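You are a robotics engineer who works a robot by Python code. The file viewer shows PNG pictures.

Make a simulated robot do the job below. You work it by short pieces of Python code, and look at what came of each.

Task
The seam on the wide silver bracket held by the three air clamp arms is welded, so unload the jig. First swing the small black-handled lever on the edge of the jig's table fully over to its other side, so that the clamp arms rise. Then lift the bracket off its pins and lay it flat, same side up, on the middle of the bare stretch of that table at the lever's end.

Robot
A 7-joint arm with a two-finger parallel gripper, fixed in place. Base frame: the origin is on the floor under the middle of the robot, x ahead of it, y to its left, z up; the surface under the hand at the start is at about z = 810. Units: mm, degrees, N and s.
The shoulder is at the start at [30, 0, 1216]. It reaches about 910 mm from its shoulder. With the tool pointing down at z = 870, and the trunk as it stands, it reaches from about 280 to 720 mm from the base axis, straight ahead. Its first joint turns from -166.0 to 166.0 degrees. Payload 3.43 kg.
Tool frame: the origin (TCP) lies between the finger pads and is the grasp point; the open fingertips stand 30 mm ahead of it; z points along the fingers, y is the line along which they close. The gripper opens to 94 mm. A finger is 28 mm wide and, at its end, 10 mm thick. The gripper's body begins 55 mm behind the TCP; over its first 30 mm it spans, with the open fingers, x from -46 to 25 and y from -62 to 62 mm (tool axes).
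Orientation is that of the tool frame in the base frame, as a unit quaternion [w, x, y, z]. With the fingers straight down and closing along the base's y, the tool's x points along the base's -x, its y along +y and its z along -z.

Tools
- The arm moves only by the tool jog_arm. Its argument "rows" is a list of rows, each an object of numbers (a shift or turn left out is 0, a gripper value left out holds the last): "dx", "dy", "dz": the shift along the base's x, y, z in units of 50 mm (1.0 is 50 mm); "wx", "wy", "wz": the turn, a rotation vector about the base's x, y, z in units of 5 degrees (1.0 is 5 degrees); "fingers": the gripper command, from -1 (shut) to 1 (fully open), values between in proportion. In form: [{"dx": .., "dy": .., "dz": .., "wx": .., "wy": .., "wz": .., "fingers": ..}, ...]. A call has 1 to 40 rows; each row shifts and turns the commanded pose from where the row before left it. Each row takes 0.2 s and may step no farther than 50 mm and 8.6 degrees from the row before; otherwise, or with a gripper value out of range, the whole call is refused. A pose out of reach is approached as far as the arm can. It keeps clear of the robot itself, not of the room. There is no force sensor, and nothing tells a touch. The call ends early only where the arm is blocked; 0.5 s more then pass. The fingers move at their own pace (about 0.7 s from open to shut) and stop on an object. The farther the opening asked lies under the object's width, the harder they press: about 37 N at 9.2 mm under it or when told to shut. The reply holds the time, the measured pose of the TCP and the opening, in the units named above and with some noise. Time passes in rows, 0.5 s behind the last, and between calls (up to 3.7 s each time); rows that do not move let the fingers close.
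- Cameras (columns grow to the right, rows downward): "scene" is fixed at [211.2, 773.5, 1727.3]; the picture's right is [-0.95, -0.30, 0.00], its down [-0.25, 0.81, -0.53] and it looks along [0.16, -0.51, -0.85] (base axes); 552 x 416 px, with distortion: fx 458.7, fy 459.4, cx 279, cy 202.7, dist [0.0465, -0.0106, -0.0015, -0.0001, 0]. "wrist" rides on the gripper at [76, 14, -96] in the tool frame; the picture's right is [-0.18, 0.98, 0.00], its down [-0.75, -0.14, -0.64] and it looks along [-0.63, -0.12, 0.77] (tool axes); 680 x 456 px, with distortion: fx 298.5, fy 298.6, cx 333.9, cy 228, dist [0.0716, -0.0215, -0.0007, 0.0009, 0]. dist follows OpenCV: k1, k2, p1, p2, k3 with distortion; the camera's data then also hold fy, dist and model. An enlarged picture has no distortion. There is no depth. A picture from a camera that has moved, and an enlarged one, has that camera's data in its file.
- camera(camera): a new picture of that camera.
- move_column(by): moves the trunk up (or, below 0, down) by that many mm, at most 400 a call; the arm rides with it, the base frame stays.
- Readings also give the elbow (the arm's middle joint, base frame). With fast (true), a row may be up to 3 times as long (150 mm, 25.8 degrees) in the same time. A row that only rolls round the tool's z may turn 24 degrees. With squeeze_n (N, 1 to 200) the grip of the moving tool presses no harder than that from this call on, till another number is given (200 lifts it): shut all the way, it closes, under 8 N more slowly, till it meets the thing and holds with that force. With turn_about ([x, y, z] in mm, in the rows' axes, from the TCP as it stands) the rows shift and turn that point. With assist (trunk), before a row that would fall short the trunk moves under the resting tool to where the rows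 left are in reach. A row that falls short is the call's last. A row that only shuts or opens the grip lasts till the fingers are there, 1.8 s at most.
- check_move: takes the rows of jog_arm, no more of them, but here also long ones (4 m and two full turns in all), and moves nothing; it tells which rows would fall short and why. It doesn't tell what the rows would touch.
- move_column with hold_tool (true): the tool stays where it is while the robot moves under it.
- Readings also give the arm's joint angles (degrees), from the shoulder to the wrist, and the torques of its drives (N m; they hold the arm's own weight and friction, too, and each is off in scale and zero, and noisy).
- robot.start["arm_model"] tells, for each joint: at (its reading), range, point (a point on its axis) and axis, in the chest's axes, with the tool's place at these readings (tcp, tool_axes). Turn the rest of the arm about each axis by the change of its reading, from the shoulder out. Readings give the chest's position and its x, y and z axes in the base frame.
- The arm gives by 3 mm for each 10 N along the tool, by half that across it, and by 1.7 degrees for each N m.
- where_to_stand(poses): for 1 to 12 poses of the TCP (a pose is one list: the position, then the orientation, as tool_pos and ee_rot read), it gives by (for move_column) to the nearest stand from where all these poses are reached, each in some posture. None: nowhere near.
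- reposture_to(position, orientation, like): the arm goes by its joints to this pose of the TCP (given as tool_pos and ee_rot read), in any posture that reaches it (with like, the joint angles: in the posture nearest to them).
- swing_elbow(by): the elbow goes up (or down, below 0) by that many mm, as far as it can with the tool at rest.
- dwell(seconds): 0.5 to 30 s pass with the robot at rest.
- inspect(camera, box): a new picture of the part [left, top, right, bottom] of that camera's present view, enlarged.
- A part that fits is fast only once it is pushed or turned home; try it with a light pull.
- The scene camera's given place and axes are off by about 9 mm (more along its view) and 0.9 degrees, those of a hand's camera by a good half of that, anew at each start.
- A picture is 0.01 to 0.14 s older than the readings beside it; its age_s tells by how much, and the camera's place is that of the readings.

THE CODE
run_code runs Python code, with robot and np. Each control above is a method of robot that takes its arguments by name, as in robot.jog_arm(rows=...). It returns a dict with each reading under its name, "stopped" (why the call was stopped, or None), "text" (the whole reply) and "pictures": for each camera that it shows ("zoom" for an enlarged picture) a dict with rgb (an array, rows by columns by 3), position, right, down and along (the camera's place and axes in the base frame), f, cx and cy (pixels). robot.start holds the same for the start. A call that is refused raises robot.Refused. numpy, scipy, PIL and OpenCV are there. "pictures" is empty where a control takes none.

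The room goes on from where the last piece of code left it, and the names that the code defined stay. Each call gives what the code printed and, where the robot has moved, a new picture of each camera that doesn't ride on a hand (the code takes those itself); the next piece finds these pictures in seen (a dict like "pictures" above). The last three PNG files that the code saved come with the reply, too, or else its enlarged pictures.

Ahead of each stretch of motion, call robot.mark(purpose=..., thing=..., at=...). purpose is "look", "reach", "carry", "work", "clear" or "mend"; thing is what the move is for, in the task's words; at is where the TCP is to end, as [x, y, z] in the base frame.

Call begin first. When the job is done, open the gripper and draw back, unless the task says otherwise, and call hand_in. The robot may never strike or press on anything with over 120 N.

Request:
begin()

```text
The code runs in /workdir/runs/start0.
time: 0.0
tool_pos: [343.6, 128.5, 1139.9]
ee_rot: [0.0, 0.0, 1.0, 0.0]
width: 94.0
joint angles: [-14.9, 7.9, 7.9, 130.4, -1.6, 41.8, 23.9]
joint torques: [-0.73, -13.71, 0.85, -8.25, 0.16, -0.17, 0.02]
elbow: [111.3, 28.8, 1571.6]
trunk travel left (down, up): [-225.0, 365.0]
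chest position: [0.1, 0.3, 1215.3]
chest axes: [[1.0, 0.0002, -0.0002], [-0.0002, 1.0, 0.0], [0.0002, 0.0, 1.0]]
at 0 s; pictures: scene
```

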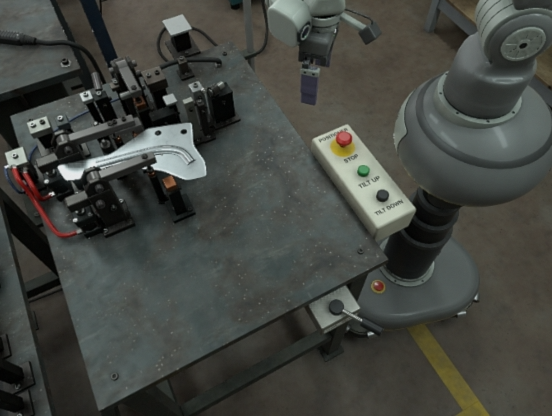

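```python
import numpy as np, cv2
from PIL import Image
print(robot.start.keys())
print(robot.start['arm_model'])
for k,v in robot.start['pictures'].items():
    print(k,{a:b for a,b in v.items() if a!='rgb'})
def save(p,name,scale=1):
    im=Image.fromarray(p['rgb'])
    if scale!=1: im=im.resize((int(im.width*scale),int(im.height*scale)),Image.LANCZOS)
    im.save(name)
S0=robot.camera(camera='scene')['pictures']['scene']
save(S0,'s0.png',2)
W0=robot.camera(camera='wrist')['pictures']['wrist']
print({a:b for a,b in W0.items() if a!='rgb'})
save(W0,'w0.png',2)
Z1=robot.inspect(camera='scene',box=[0,50,250,250])['pictures']['zoom']
print({a:b for a,b in Z1.items() if a!='rgb'},Z1['rgb'].shape)
save(Z1,'z1.png')
```

```text
dict_keys(['stopped', 'text', 'time', 'tool_pos', 'ee_rot', 'width', 'joint angles', 'joint torques', 'elbow', 'trunk travel left (down, up)', 'chest position', 'chest axes', 'pictures', 'arm_model'])
{'at': [-14.91, 7.87, 7.89, 130.42, -1.61, 41.79, 23.92], 'range': [[-164.0, 164.0], [-84.0, 118.0], [-147.0, 147.0], [2.0, 147.0], [-164.0, 164.0], [-115.0, 115.0], [-172.0, 172.0]], 'point': [[29.8, 0.0, -165.4], [29.8, -0.1, 0.2], [44.3, 3.8, 108.4], [112.2, 27.2, 355.7], [203.7, 66.6, 300.6], [342.9, 128.4, 130.3], [342.9, 128.4, 60.3]], 'axis': [[0.0002, 0.0, -1.0], [-0.2574, 0.9663, 0.0], [0.1322, 0.0352, 0.9906], [-0.3863, 0.9222, 0.0188], [0.6093, 0.2704, -0.7455], [-0.4056, 0.9141, 0.0], [0.0002, 0.0001, -1.0]], 'slides': [False, False, False, False, False, False, False], 'tcp': [342.9, 128.4, -74.7], 'tool_axes': [[-1.0, -0.0002, -0.0002], [-0.0002, 1.0, 0.0001], [0.0002, 0.0001, -1.0]]}
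scene {'position': array([ 211.2,  773.5, 1727.3]), 'right': array([-0.9539, -0.3001,  0.    ]), 'down': array([-0.2543,  0.8082, -0.5312]), 'along': array([ 0.1594, -0.5067, -0.8473]), 'f': 458.7, 'cx': 279.0, 'cy': 202.7, 'fy': 459.4, 'dist': array([ 0.0465, -0.0106, -0.0015, -0.0001,  0.    ]), 'model': 'radial', 'age_s': 0.069}
wrist {'position': array([ 267.3,  143.1, 1237.6]), 'right': array([ 0.1847,  0.9828, -0.0011]), 'down': array([ 0.754 , -0.1411,  0.6415]), 'along': array([ 0.6303, -0.1194, -0.7671]), 'f': 298.5, 'cx': 333.9, 'cy': 228.0, 'fy': 298.6, 'dist': array([ 0.0716, -0.0215, -0.0007,  0.0009,  0.    ]), 'model': 'radial', 'age_s': 0.027}
{'position': array([ 267.3,  143.1, 1237.6]), 'right': array([ 0.1847,  0.9828, -0.0011]), 'down': array([ 0.754 , -0.1411,  0.6415]), 'along': array([ 0.6303, -0.1194, -0.7671]), 'f': 298.5, 'cx': 333.9, 'cy': 228.0, 'fy': 298.6, 'dist': array([ 0.0716, -0.0215, -0.0007,  0.0009,  0.    ]), 'model': 'radial', 'age_s': 0.027}
{'position': array([ 211.2,  773.5, 1727.3]), 'right': array([-0.9539, -0.3001,  0.    ]), 'down': array([-0.2543,  0.8082, -0.5312]), 'along': array([ 0.1594, -0.5067, -0.8473]), 'f': 963.2, 'cx': 592.0, 'cy': 317.9, 'age_s': 0.069} (417, 552, 3)
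at 0 s; pictures: s0.png, w0.png, z1.png
```

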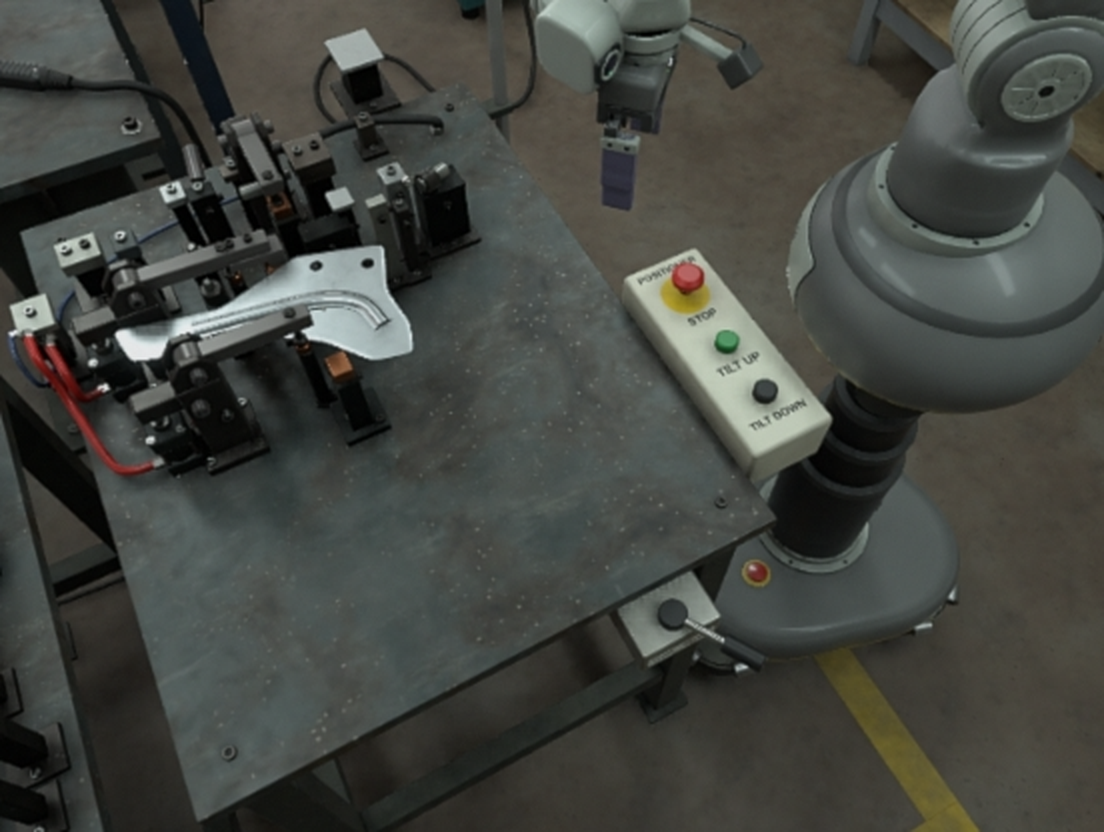

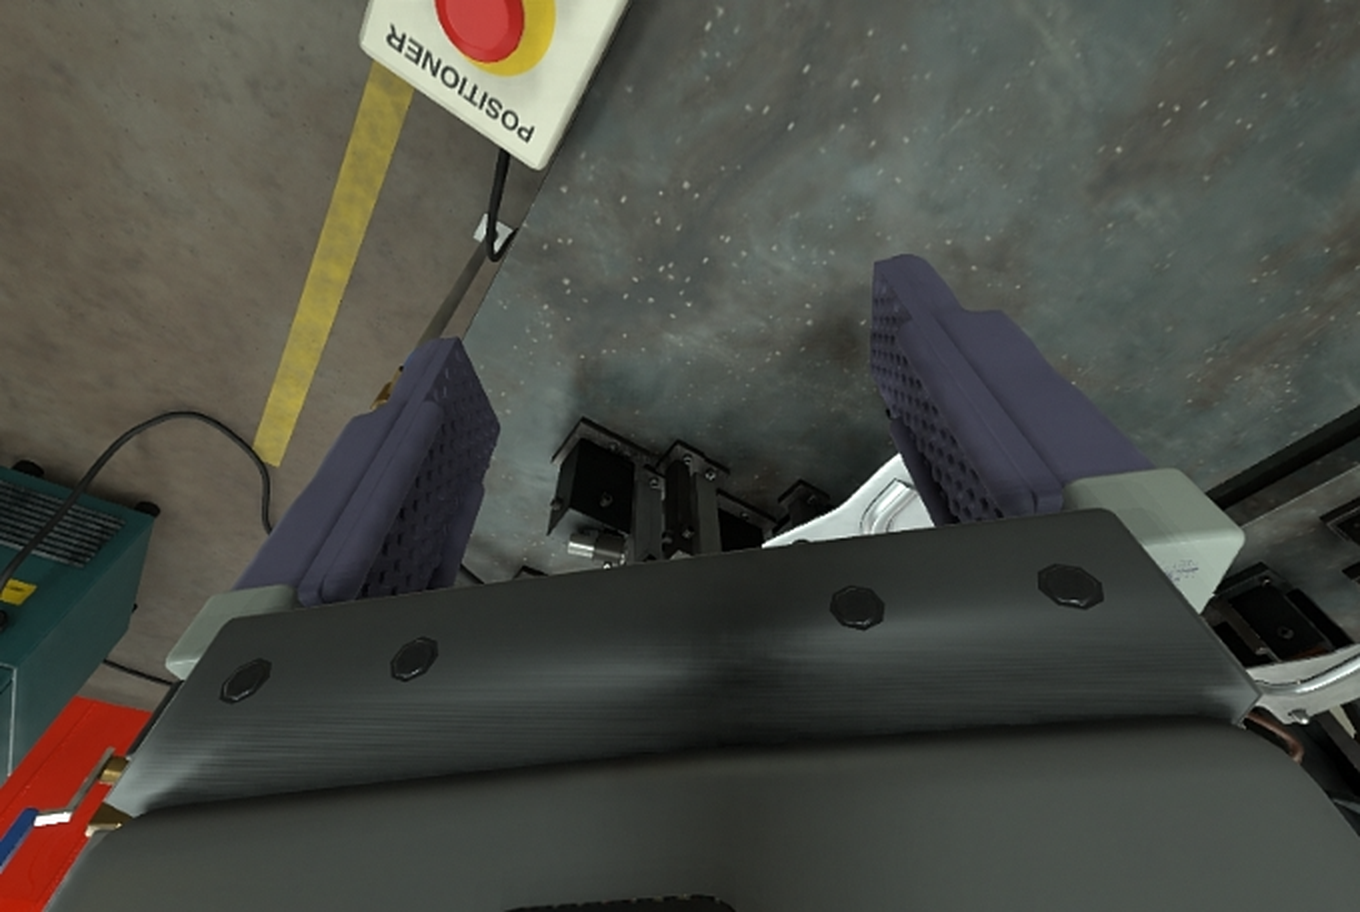

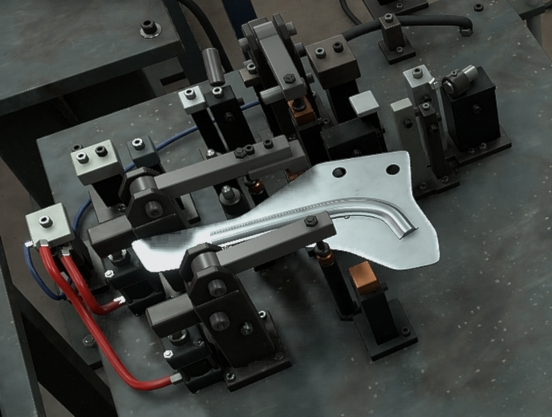

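```python
def zoom(cam,box,name=None,scale=2):
    p=robot.inspect(camera=cam,box=box)['pictures']['zoom']
    if name: save(p,name,scale)
    return p
Z2=zoom('scene',[295,275,395,350],'z2.png')
Z3=zoom('scene',[110,100,220,183],'z3.png')
Z4=zoom('scene',[45,110,165,200],'z4.png')
for z in (Z2,Z3,Z4): print(z['f'],z['cx'],z['cy'],z['rgb'].shape)
```

```text
2542.3 -88.7 -397.1 (417, 552, 3)
2313.8 847.7 515.1 (417, 552, 3)
2138.0 1079.4 428.6 (417, 552, 3)
at 0 s; pictures: z2.png, z3.png, z4.png
```

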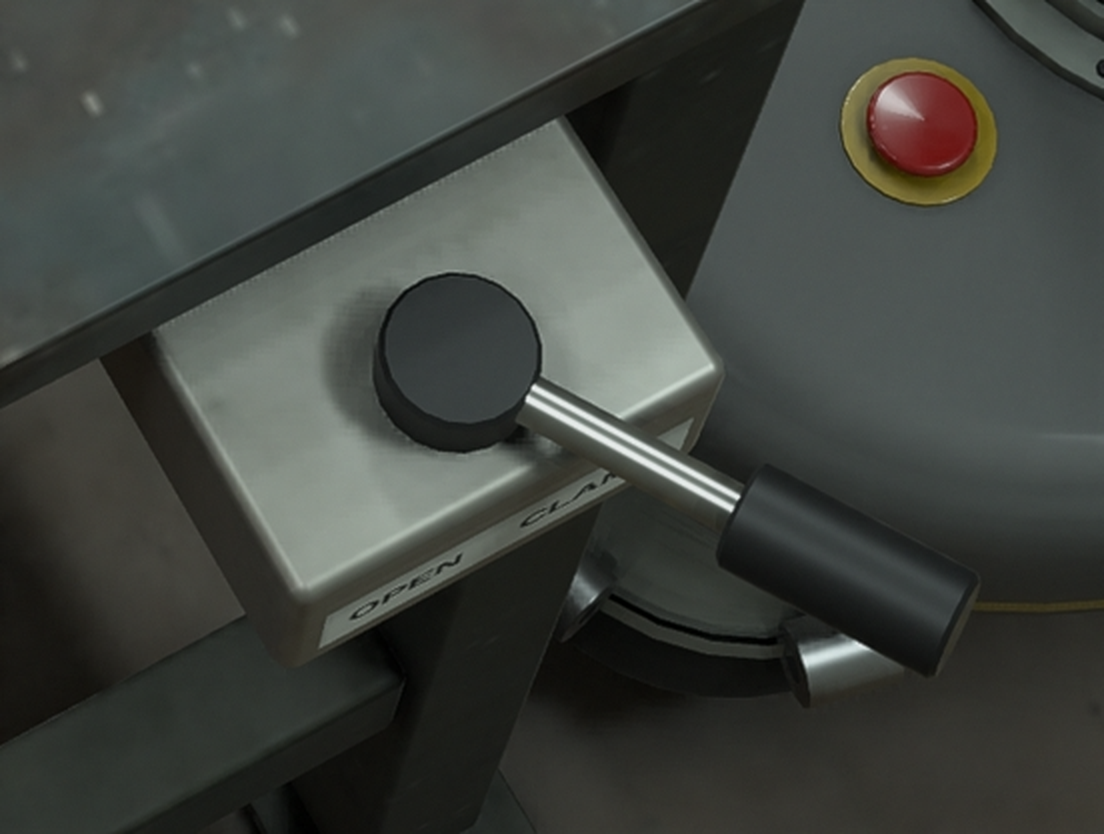

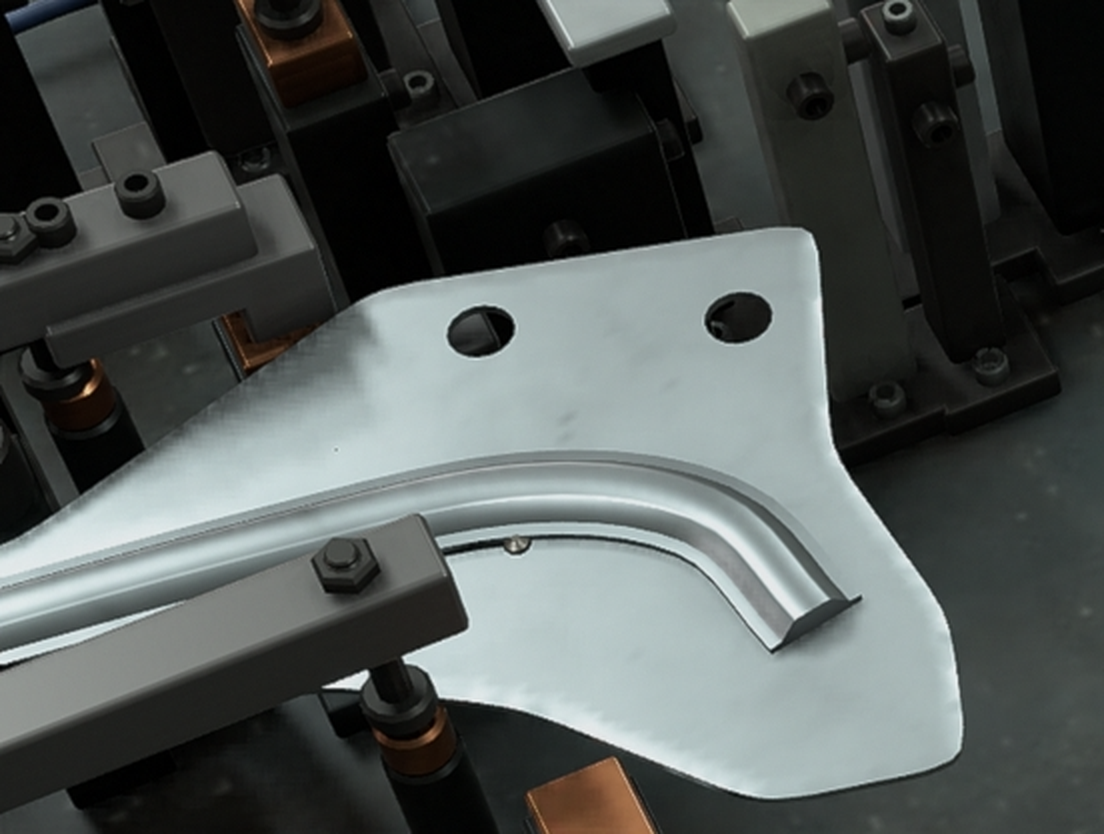

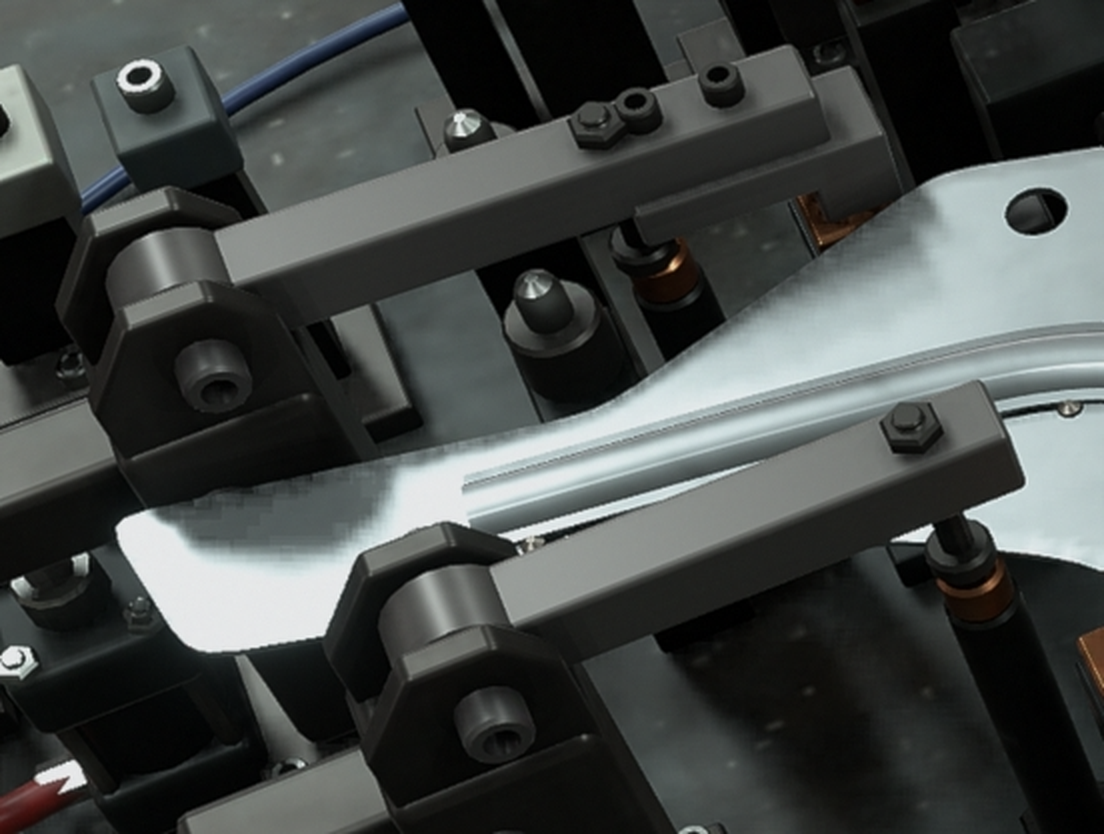

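```python
def ray(p,u,v):
    fx=p['f']; fy=p.get('fy',fx)
    if 'dist' in p and p['dist'] is not None:
        K=np.array([[fx,0,p['cx']],[0,fy,p['cy']],[0,0,1.]])
        x,y=cv2.undistortPoints(np.array([[[u,v]]],float),K,np.array(p['dist'],float))[0,0]
    else:
        x,y=(u-p['cx'])/fx,(v-p['cy'])/fy
    d=x*np.array(p['right'])+y*np.array(p['down'])+np.array(p['along'])
    return np.array(p['position'],float),d/np.linalg.norm(d)
def onz(p,u,v,z):
    o,d=ray(p,u,v); return o+d*(z-o[2])/d[2]
def proj(p,X):
    X=np.atleast_2d(np.array(X,float))-np.array(p['position'])
    R=np.array([p['right'],p['down'],p['along']])
    c=X@R.T
    fx=p['f']; fy=p.get('fy',fx)
    K=np.array([[fx,0,p['cx']],[0,fy,p['cy']],[0,0,1.]])
    dist=np.array(p['dist'],float) if p.get('dist') is not None else np.zeros(5)
    uv,_=cv2.projectPoints(c,np.zeros(3),np.zeros(3),K,dist)
    return uv[:,0,:]
def tri(*obs):
    A=np.zeros((3,3));b=np.zeros(3);rs=[]
    for p,u,v in obs:
        o,d=ray(p,u,v);M=np.eye(3)-np.outer(d,d);A+=M;b+=M@o;rs.append((o,M))
    X=np.linalg.solve(A,b)
    return X,[round(float(np.linalg.norm(M@(X-o))),1) for o,M in rs]
h=lambda u,v,s=2:((u+.5)/s-.5,(v+.5)/s-.5)
np.set_printoptions(precision=1,suppress=True)
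for n,(u,v) in dict(c_near_robot=(775,520),c_near_far=(197,822),c_back_far=(20,232),c_back_robot=(462,86),bolt1=(720,502),bolt2=(229,751)).items():
    print(n,onz(S0,*h(u,v),810))
for z in (780,800,810,830):
    print(z,[onz(Z2,*h(u,v),z) for u,v in [(461,347),(742,515),(955,625),(155,333),(562,118),(722,365),(300,597)]])
print(tri((S0,*h(687,275)),(W0,*h(480,10))))
ZW=zoom('wrist',[260,190,480,300],'zw.png')
Z5=zoom('scene',[170,60,260,150],'z5.png')
Z6=zoom('scene',[80,40,190,140],'z6.png')
```

```text
c_near_robot [114.2 294.2 810. ]
c_near_far [563.3 749.3 810. ]
c_back_far [1139.3  181.1  810. ]
c_back_robot [ 690.7 -269.5  810. ]
bolt1 [175.8 290.9 810. ]
bolt2 [565.7 686.3 810. ]
780 [array([194.2, 417.7, 780. ]), array([135.7, 433.8, 780. ]), array([ 93.3, 442.4, 780. ]), array([251.2, 432.7, 780. ]), array([186.3, 366.1, 780. ]), array([145.5, 406.1, 780. ]), array([211.6, 474. , 780. ])]
800 [array([194.6, 425.2, 800. ]), array([137.3, 440.9, 800. ]), array([ 95.8, 449.3, 800. ]), array([250.4, 439.9, 800. ]), array([186.8, 374.7, 800. ]), array([146.9, 413.8, 800. ]), array([211.6, 480.3, 800. ])]
810 [array([194.8, 428.9, 810. ]), array([138.1, 444.5, 810. ]), array([ 97. , 452.8, 810. ]), array([250. , 443.5, 810. ]), array([187., 379., 810.]), array([147.6, 417.7, 810. ]), array([211.5, 483.5, 810. ])]
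830 [array([195.1, 436.4, 830. ]), array([139.7, 451.7, 830. ]), array([ 99.5, 459.8, 830. ]), array([249.1, 450.7, 830. ]), array([187.6, 387.6, 830. ]), array([148.9, 425.5, 830. ]), array([211.5, 489.8, 830. ])]
(array([277.3,  53.5, 889.9]), [1.4, 1.4])
at 0 s; pictures: zw.png, z5.png, z6.png
```

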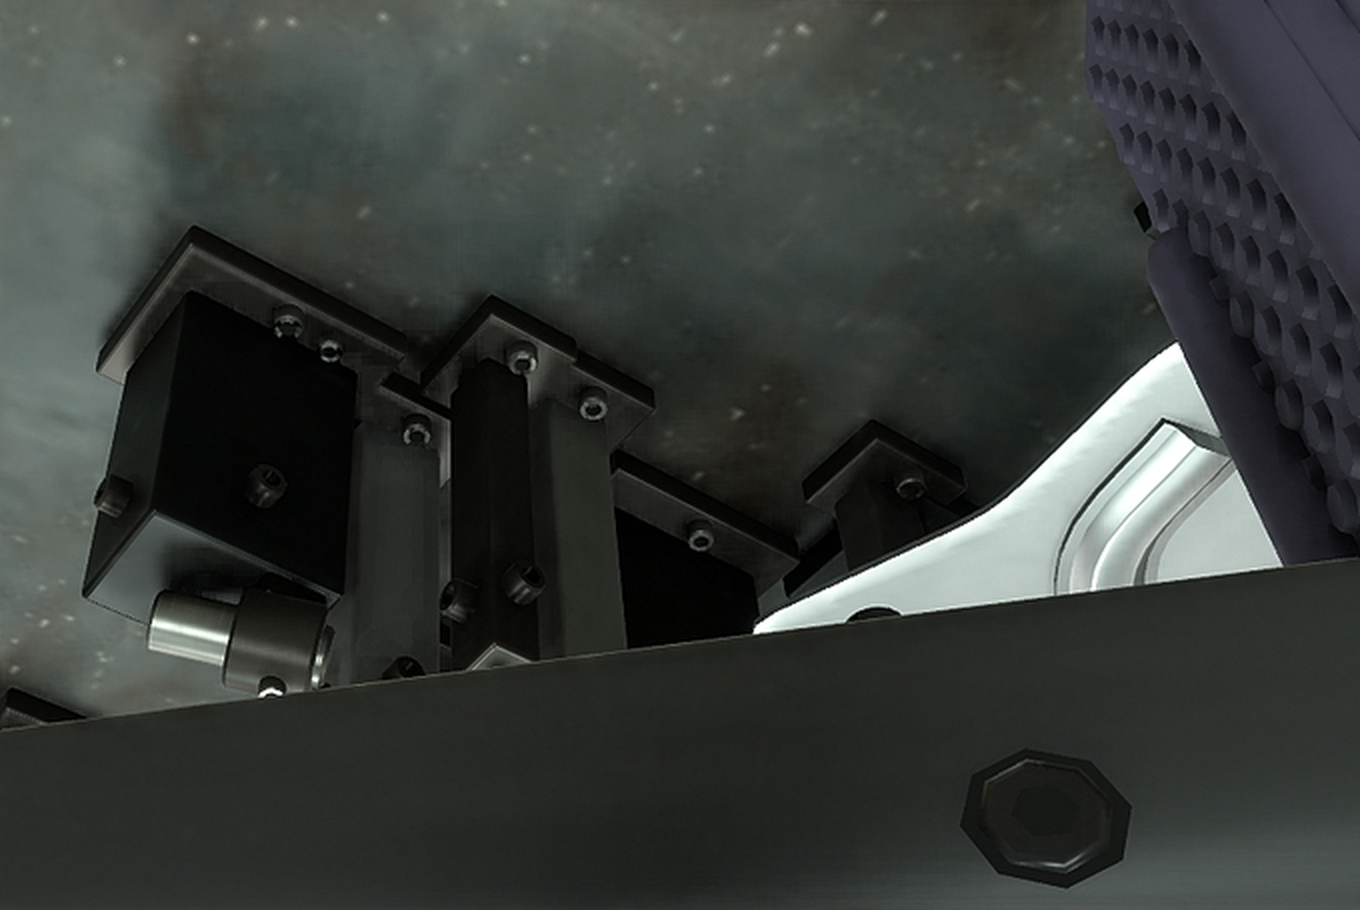

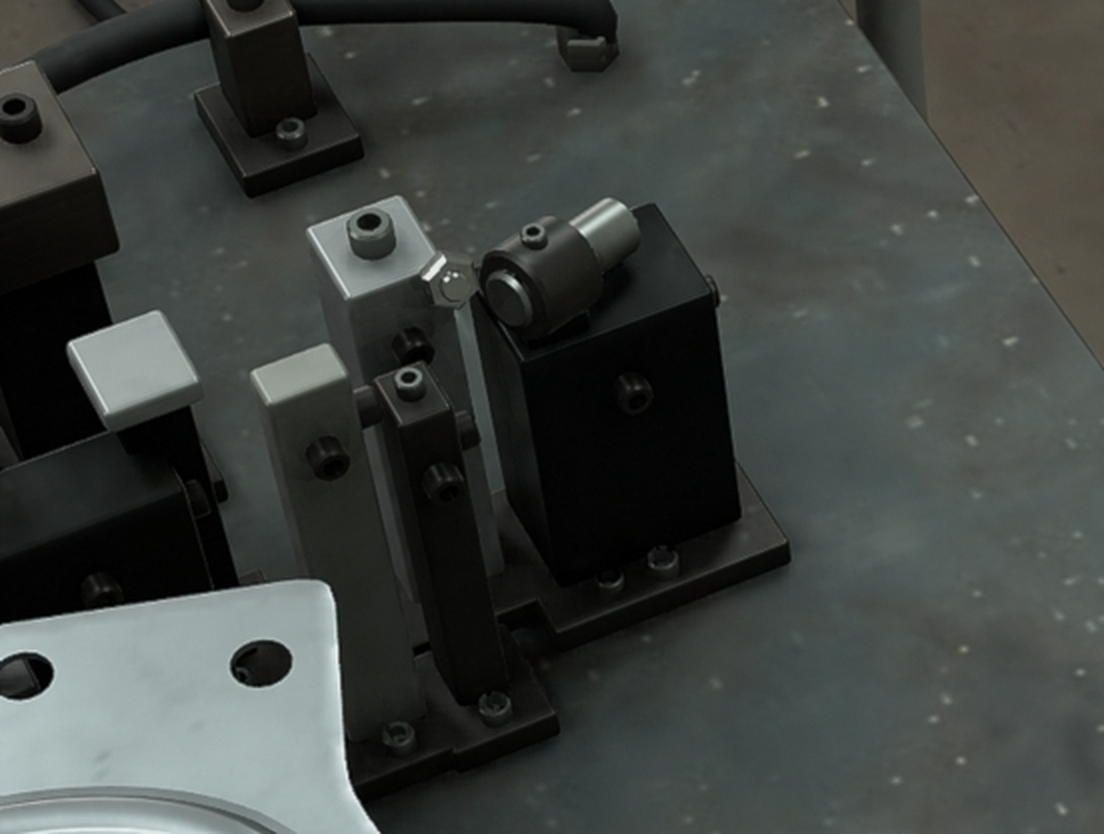

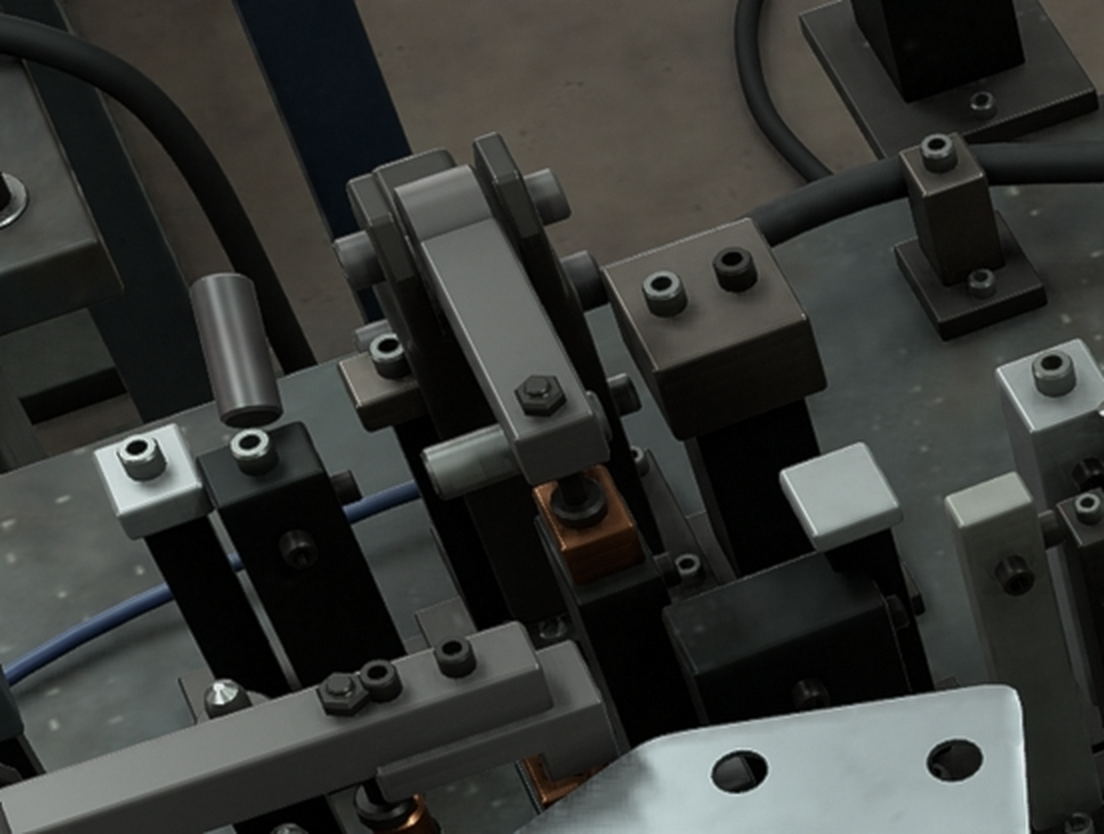

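```python
print('rib corner',tri((Z3,*h(861,598)),(ZW,*h(1165,420))))
print('hole',tri((Z3,*h(738,318)),(ZW,*h(875,620))))
print('plate corner',tri((Z5,*h(790,545)),(ZW,*h(194,240))))
print('bolt',tri((Z5,*h(663,556)),(ZW,*h(288,327))))
print('bolt',tri((Z5,*h(495,704)),(ZW,*h(522,362))))
print('bolt',tri((Z5,*h(399,733)),(ZW,*h(593,407))))
print('blk top',tri((Z5,*h(709,290)),(ZW,*h(155,513))))
print('setscrew',tri((Z5,*h(533,232)),(ZW,*h(271,692))))
for z in (900,920,940):
    print(z,[onz(Z3,*h(u,v),z) for u,v in [(810,232),(375,295),(835,450),(945,610),(958,755),(765,797),(520,710),(738,318),(481,331),(515,545)]])
    print([onz(Z4,*h(u,v),z) for u,v in [(120,525),(205,650),(600,410),(463,500)]])
ZW2=zoom('wrist',[560,240,680,400],'zw2.png')
Z7=zoom('scene',[50,150,150,240],'z7.png')
Z8=zoom('scene',[135,135,215,230],'z8.png')
```

```text
rib corner (array([567.2, 244.9, 930.1]), [1.0, 1.0])
hole (array([625. , 179. , 927.9]), [0.3, 0.3])
plate corner (array([556.9,  13. , 819.8]), [0.8, 0.8])
bolt (array([586.9,  32.9, 826.2]), [0.8, 0.8])
bolt (array([612.1,  96.1, 825.5]), [1.2, 1.2])
bolt (array([632.9, 113.8, 825.9]), [1.1, 1.1])
blk top (array([574.8,   8.2, 908.1]), [0.9, 0.9])
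setscrew (array([612. ,  30.6, 938.1]), [0.6, 0.6])
900 [array([633.7, 128.9, 900. ]), array([723.2, 177.5, 900. ]), array([602. , 188.2, 900. ]), array([560.4, 223.2, 900. ]), array([542.5, 259.3, 900. ]), array([578.4, 282.3, 900. ]), array([639.3, 277. , 900. ]), array([639.2, 158.5, 900. ]), array([694.7, 180.1, 900. ]), array([660.1, 235.3, 900. ])]
[array([862.1, 335.8, 900. ]), array([823.2, 361.8, 900. ]), array([769.1, 269.9, 900. ]), array([787.3, 304.4, 900. ])]
920 [array([623.5, 144.5, 920. ]), array([710.8, 192. , 920. ]), array([592.6, 202.4, 920. ]), array([552. , 236.5, 920. ]), array([534.5, 271.7, 920. ]), array([569.5, 294.2, 920. ]), array([629., 289., 920.]), array([628.8, 173.4, 920. ]), array([683. , 194.5, 920. ]), array([649.3, 248.3, 920. ])]
[array([846.4, 346.3, 920. ]), array([808.4, 371.8, 920. ]), array([755.6, 282.1, 920. ]), array([773.4, 315.7, 920. ])]
940 [array([613.3, 160.1, 940. ]), array([698.4, 206.4, 940. ]), array([583.1, 216.5, 940. ]), array([543.6, 249.8, 940. ]), array([526.5, 284.1, 940. ]), array([560.6, 306.1, 940. ]), array([618.6, 301. , 940. ]), array([618.5, 188.2, 940. ]), array([671.4, 208.8, 940. ]), array([638.4, 261.3, 940. ])]
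[array([830.6, 356.9, 940. ]), array([793.6, 381.7, 940. ]), array([742.1, 294.3, 940. ]), array([759.4, 327.1, 940. ])]
at 0 s; pictures: zw2.png, z7.png, z8.png
```

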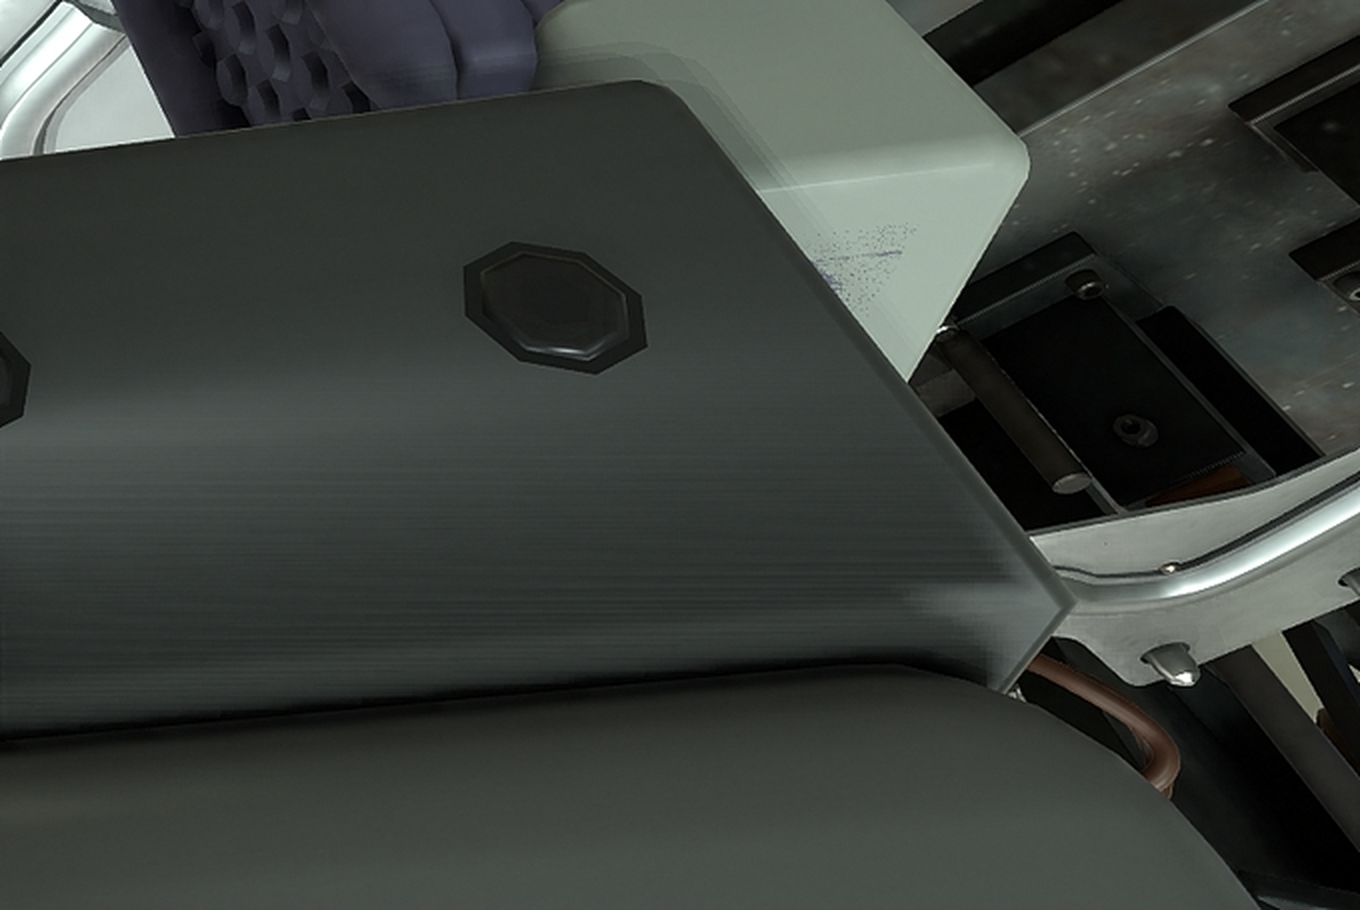

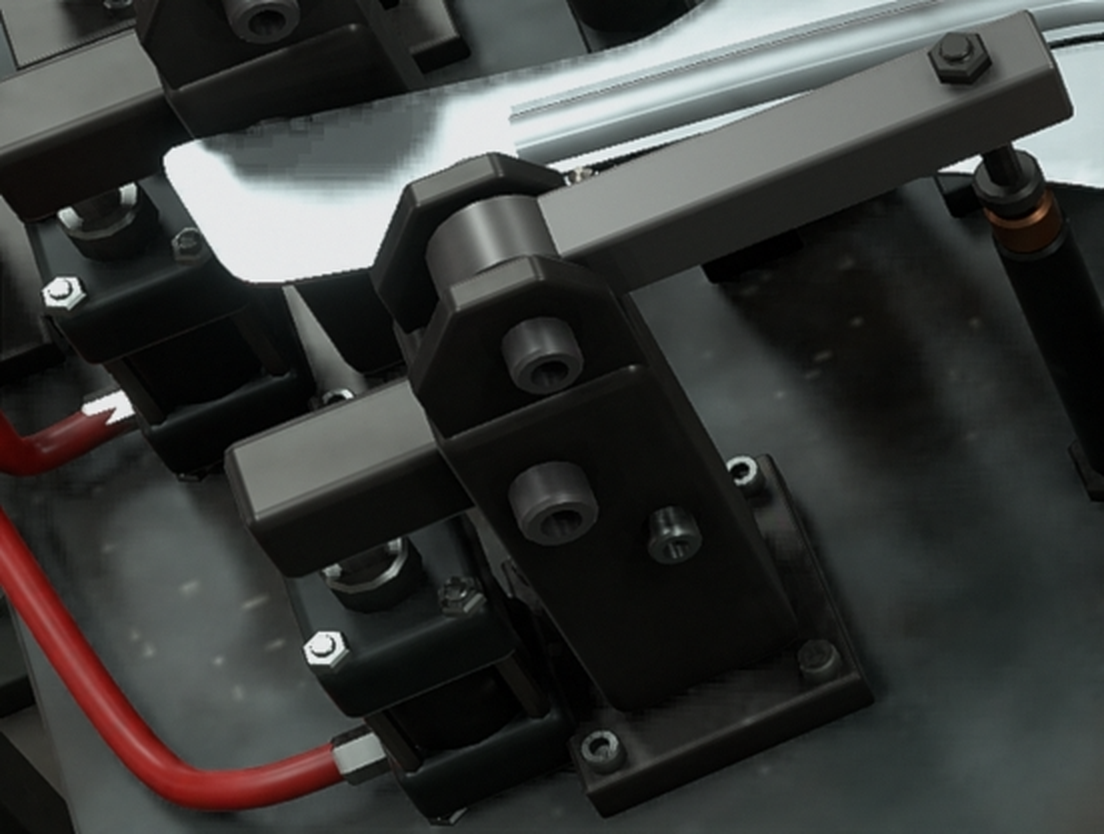

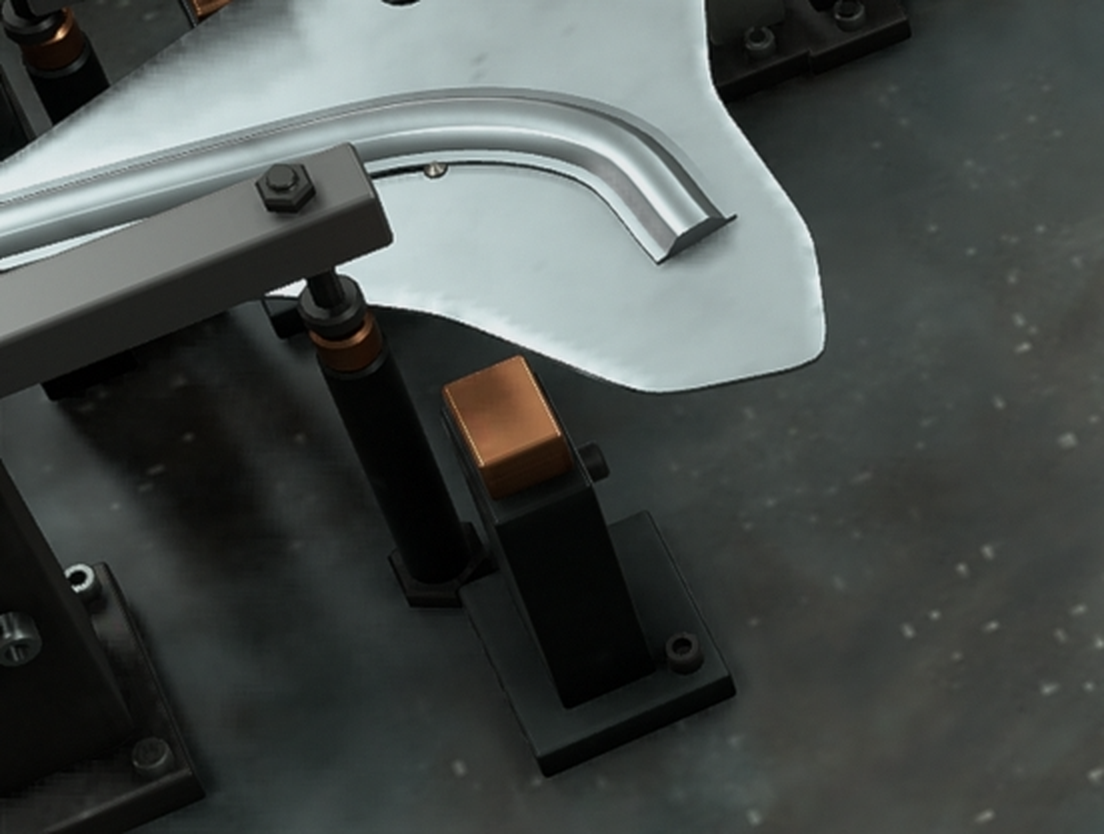

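```python
def vert(p,base,zb,top):
    B=onz(p,*h(*base),zb); o,d=ray(p,*h(*top))
    t=((B[:2]-o[:2])@d[:2])/(d[:2]@d[:2]); X=o+t*d
    return B,X
print('post',vert(Z8,(438,562),818,(345,335)))
print('cu block',vert(Z8,(568,708),820,(497,522)))
for z in (925,945):
    print(z,'pins',onz(Z4,*h(535,285),z),onz(Z4,*h(463,122),z),'pad1',onz(Z4,*h(965,575),z),'pad2',onz(Z4,*h(655,258),z),'pad3',onz(Z6,*h(578,510),z))
def ortho(p,z,x0,x1,y0,y1,s=2):
    # picture: up=+x, left=+y
    xs=np.arange(x1,x0,-1/s); ys=np.arange(y1,y0,-1/s)
    X,Y=np.meshgrid(xs,ys,indexing='ij')
    P=np.stack([X.ravel(),Y.ravel(),np.full(X.size,z)],1)
    c=(P-np.array(p['position']))@np.array([p['right'],p['down'],p['along']]).T
    x=c[:,0]/c[:,2];y=c[:,1]/c[:,2]
    if p.get('dist') is not None:
        k1,k2,p1,p2,k3=p['dist'];r2=x*x+y*y;f=1+k1*r2+k2*r2*r2+k3*r2**3
        x,y=x*f+2*p1*x*y+p2*(r2+2*x*x),y*f+p1*(r2+2*y*y)+2*p2*x*y
    u=p['f']*x+p['cx'];v=p.get('fy',p['f'])*y+p['cy']
    u[c[:,2]<1]=-10
    im=cv2.remap(p['rgb'],u.reshape(X.shape).astype('f4'),v.reshape(X.shape).astype('f4'),cv2.INTER_CUBIC)
    im=np.ascontiguousarray(im)
    for gx in range(int(np.ceil(x0/50)*50),int(x1),50):
        r=int((x1-gx)*s);ov=im.copy();cv2.line(ov,(0,r),(im.shape[1],r),(255,255,0),1);im=cv2.addWeighted(ov,.3,im,.7,0);cv2.putText(im,f'x{gx}',(2,r-2),0,.45,(255,255,0),1)
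    for gy in range(int(np.ceil(y0/50)*50),int(y1),50):
        c_=int((y1-gy)*s);ov=im.copy();cv2.line(ov,(c_,0),(c_,im.shape[0]),(0,255,255),1);im=cv2.addWeighted(ov,.3,im,.7,0);cv2.putText(im,f'y{gy}',(c_+2,12),0,.45,(0,255,255),1)
    return im
Image.fromarray(ortho(Z1,927,480,950,0,500,2)).save('o1.png')
Image.fromarray(ortho(S0,810,50,1150,-300,800,1)).save('o2.png')
Z9=zoom('scene',[0,280,130,416],'z9.png')
```

```text
post (array([646.8, 302.2, 818. ]), array([647.2, 302.5, 921.6]))
cu block (array([594.3, 334.2, 820. ]), array([594.7, 334.5, 908.8]))
925 pins [785.7 255.7 925. ] [828.5 214.5 925. ] pad1 [648.5 303.  925. ] pad2 [762.1 239.4 925. ] pad3 [766.  123.4 925. ]
945 pins [771.4 268.6 945. ] [813.1 228.4 945. ] pad1 [637.6 314.7 945. ] pad2 [748.4 252.7 945. ] pad3 [752.2 139.6 945. ]
at 0 s; pictures: o1.png, o2.png, z9.png
```

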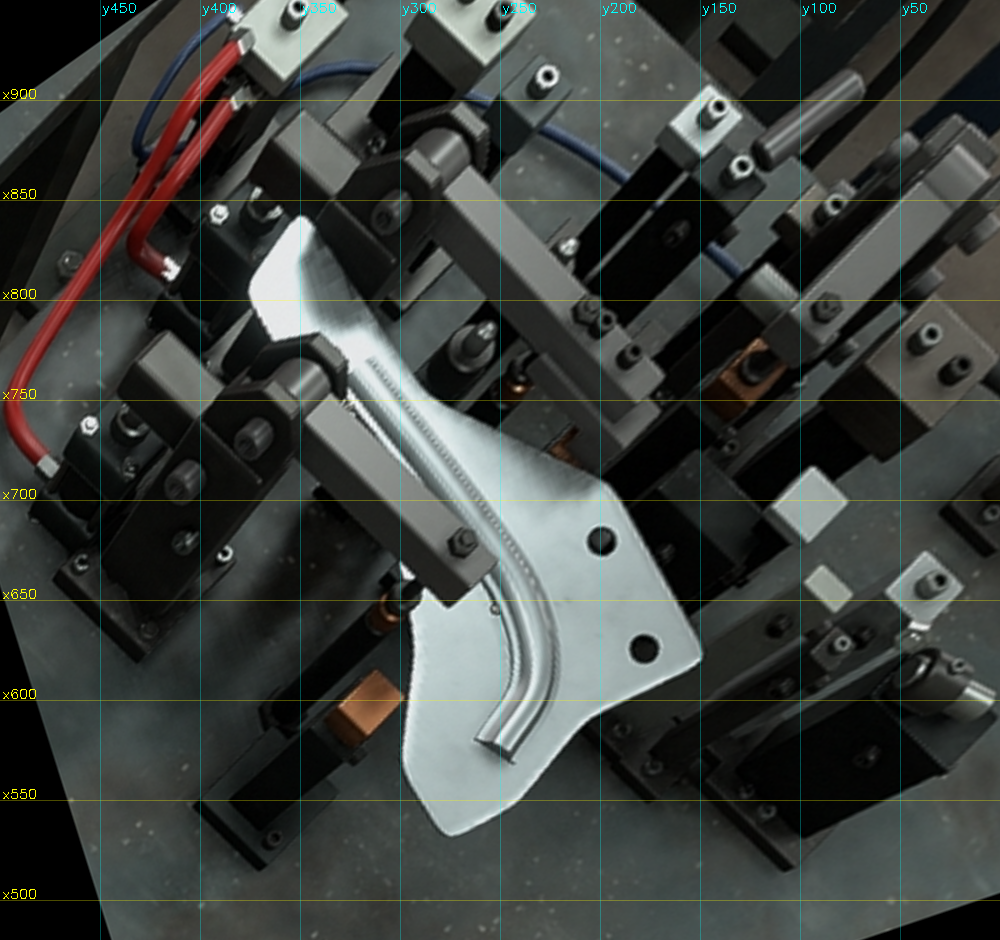

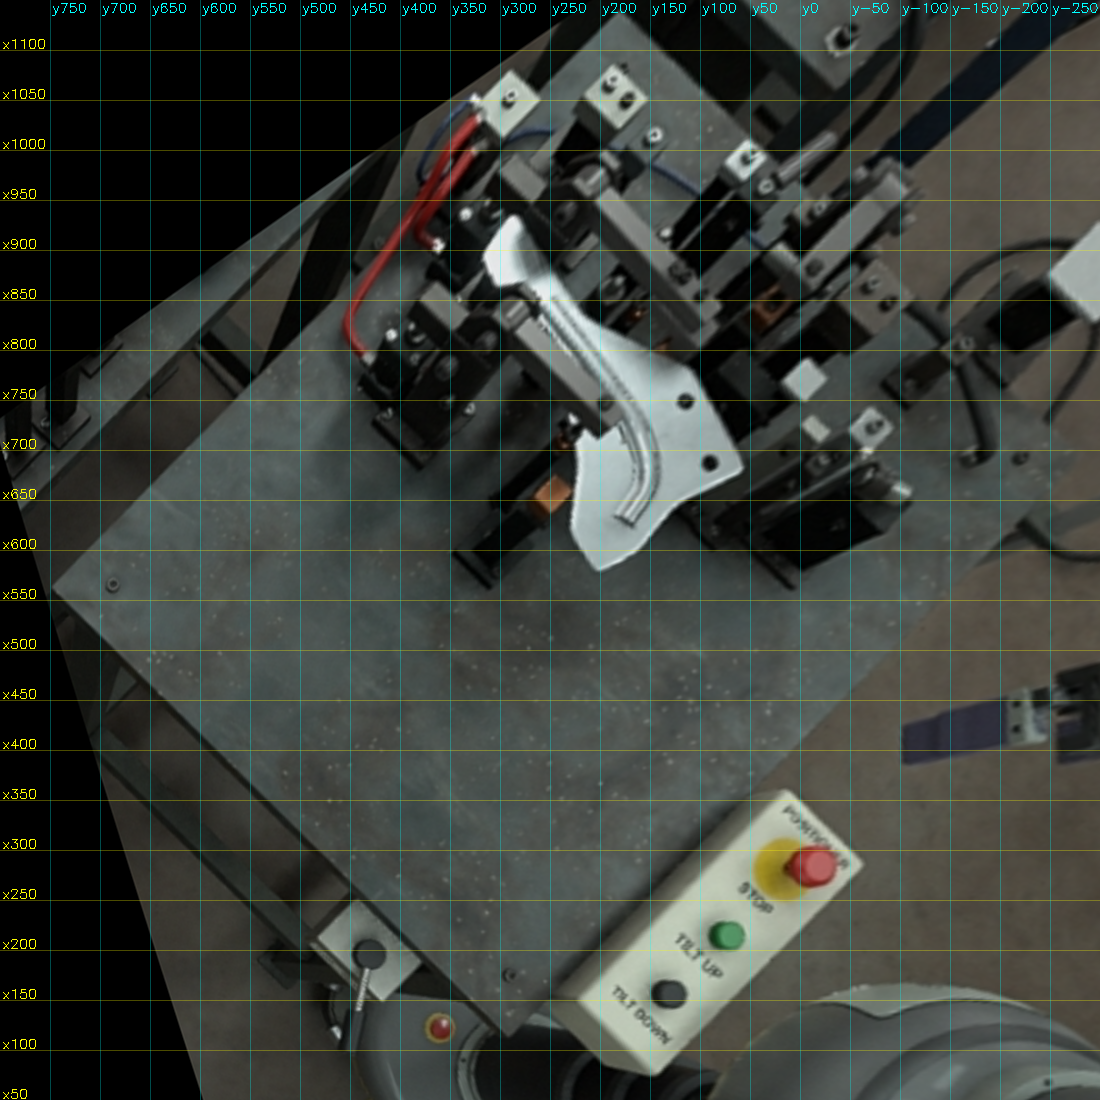

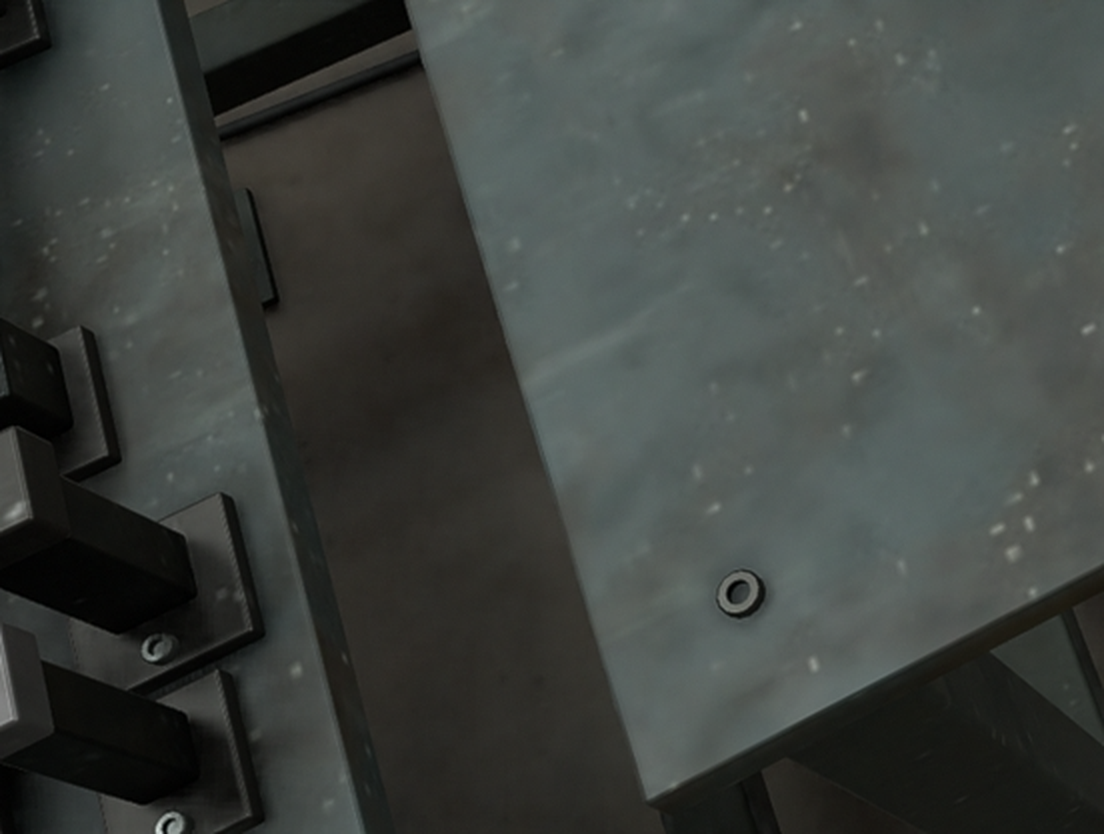

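```python
from scipy.spatial.transform import Rotation as Rot, Slerp
def q2R(q): return Rot.from_quat([q[1],q[2],q[3],q[0]])
def R2q(R):
    x,y,z,w=R.as_quat(); return [float(w),float(x),float(y),float(z)]
Rdown=q2R([0,0,1,0])
def Ryaw(a): return Rot.from_euler('z',a,degrees=True)*Rdown
def fing(w): return float(np.clip(w/94*2-1,-1,1))
def rows_from(P,Rs,F=None):
    rows=[]
    for i in range(1,len(P)):
        d=(np.array(P[i])-np.array(P[i-1]))/50; w=(Rs[i]*Rs[i-1].inv()).as_rotvec(degrees=True)/5
        r=dict(dx=float(d[0]),dy=float(d[1]),dz=float(d[2]),wx=float(w[0]),wy=float(w[1]),wz=float(w[2]))
        if F is not None and F[i] is not None: r['fingers']=float(F[i])
        rows.append(r)
    return rows
def ease(n,a=.25):
    t=(np.arange(n)+.5)/n
    v=np.minimum(1,np.minimum(t,1-t)/a); v=np.sin(v*np.pi/2)
    return np.r_[0,np.cumsum(v)/v.sum()]
def bez(C,s):
    C=np.array(C,float); t=np.linspace(0,1,400)[:,None]
    pts=[c[None,:]+0*t for c in C]
    while len(pts)>1: pts=[a*(1-t)+b*t for a,b in zip(pts[:-1],pts[1:])]
    B=pts[0]; L=np.r_[0,np.cumsum(np.linalg.norm(np.diff(B,axis=0),axis=1))]
    return np.stack([np.interp(s*L[-1],L,B[:,k]) for k in range(3)],1)
def path(C,R0,R1,n,w0=None,w1=None):
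    s=ease(n); P=bez(C,s); rv=(R1*R0.inv()).as_rotvec()
    Rs=[Rot.from_rotvec(rv*x)*R0 for x in s]
    F=None if w1 is None else [fing(w0+(w1-w0)*min(1,x*1.5)) for x in s]
    return rows_from(P,Rs,F)
def rep(r):
    print({k:r[k] for k in ('stopped','time','tool_pos','ee_rot','width','joint angles','joint torques','elbow') if k in r})
p0=np.array([343.6,128.5,1139.9])
p1=np.array([117,446,900.])
rows=path([p0,[200,400,1060],p1],Rdown,Ryaw(-12),14,94,60)
print(max(np.linalg.norm([r['dx'],r['dy'],r['dz']]) for r in rows))
hub=np.array([195,428,810.])
def arcP(a,z,r=80,hub=hub): return np.array([hub[0]+r*np.cos(np.radians(a)),hub[1]+r*np.sin(np.radians(a)),z])
A=np.linspace(168,95,11)
more=rows_from([p1]+[arcP(a,812) for a in A],[Ryaw(-12)]+[Ryaw(a-180) for a in A])
print(robot.check_move(rows=rows+more)['text'])
Z10=zoom('scene',[305,280,390,344],'z10.png')
```

```text
0.8228054328076831
every row is in reach
at 0 s; pictures: scene, z10.png
```

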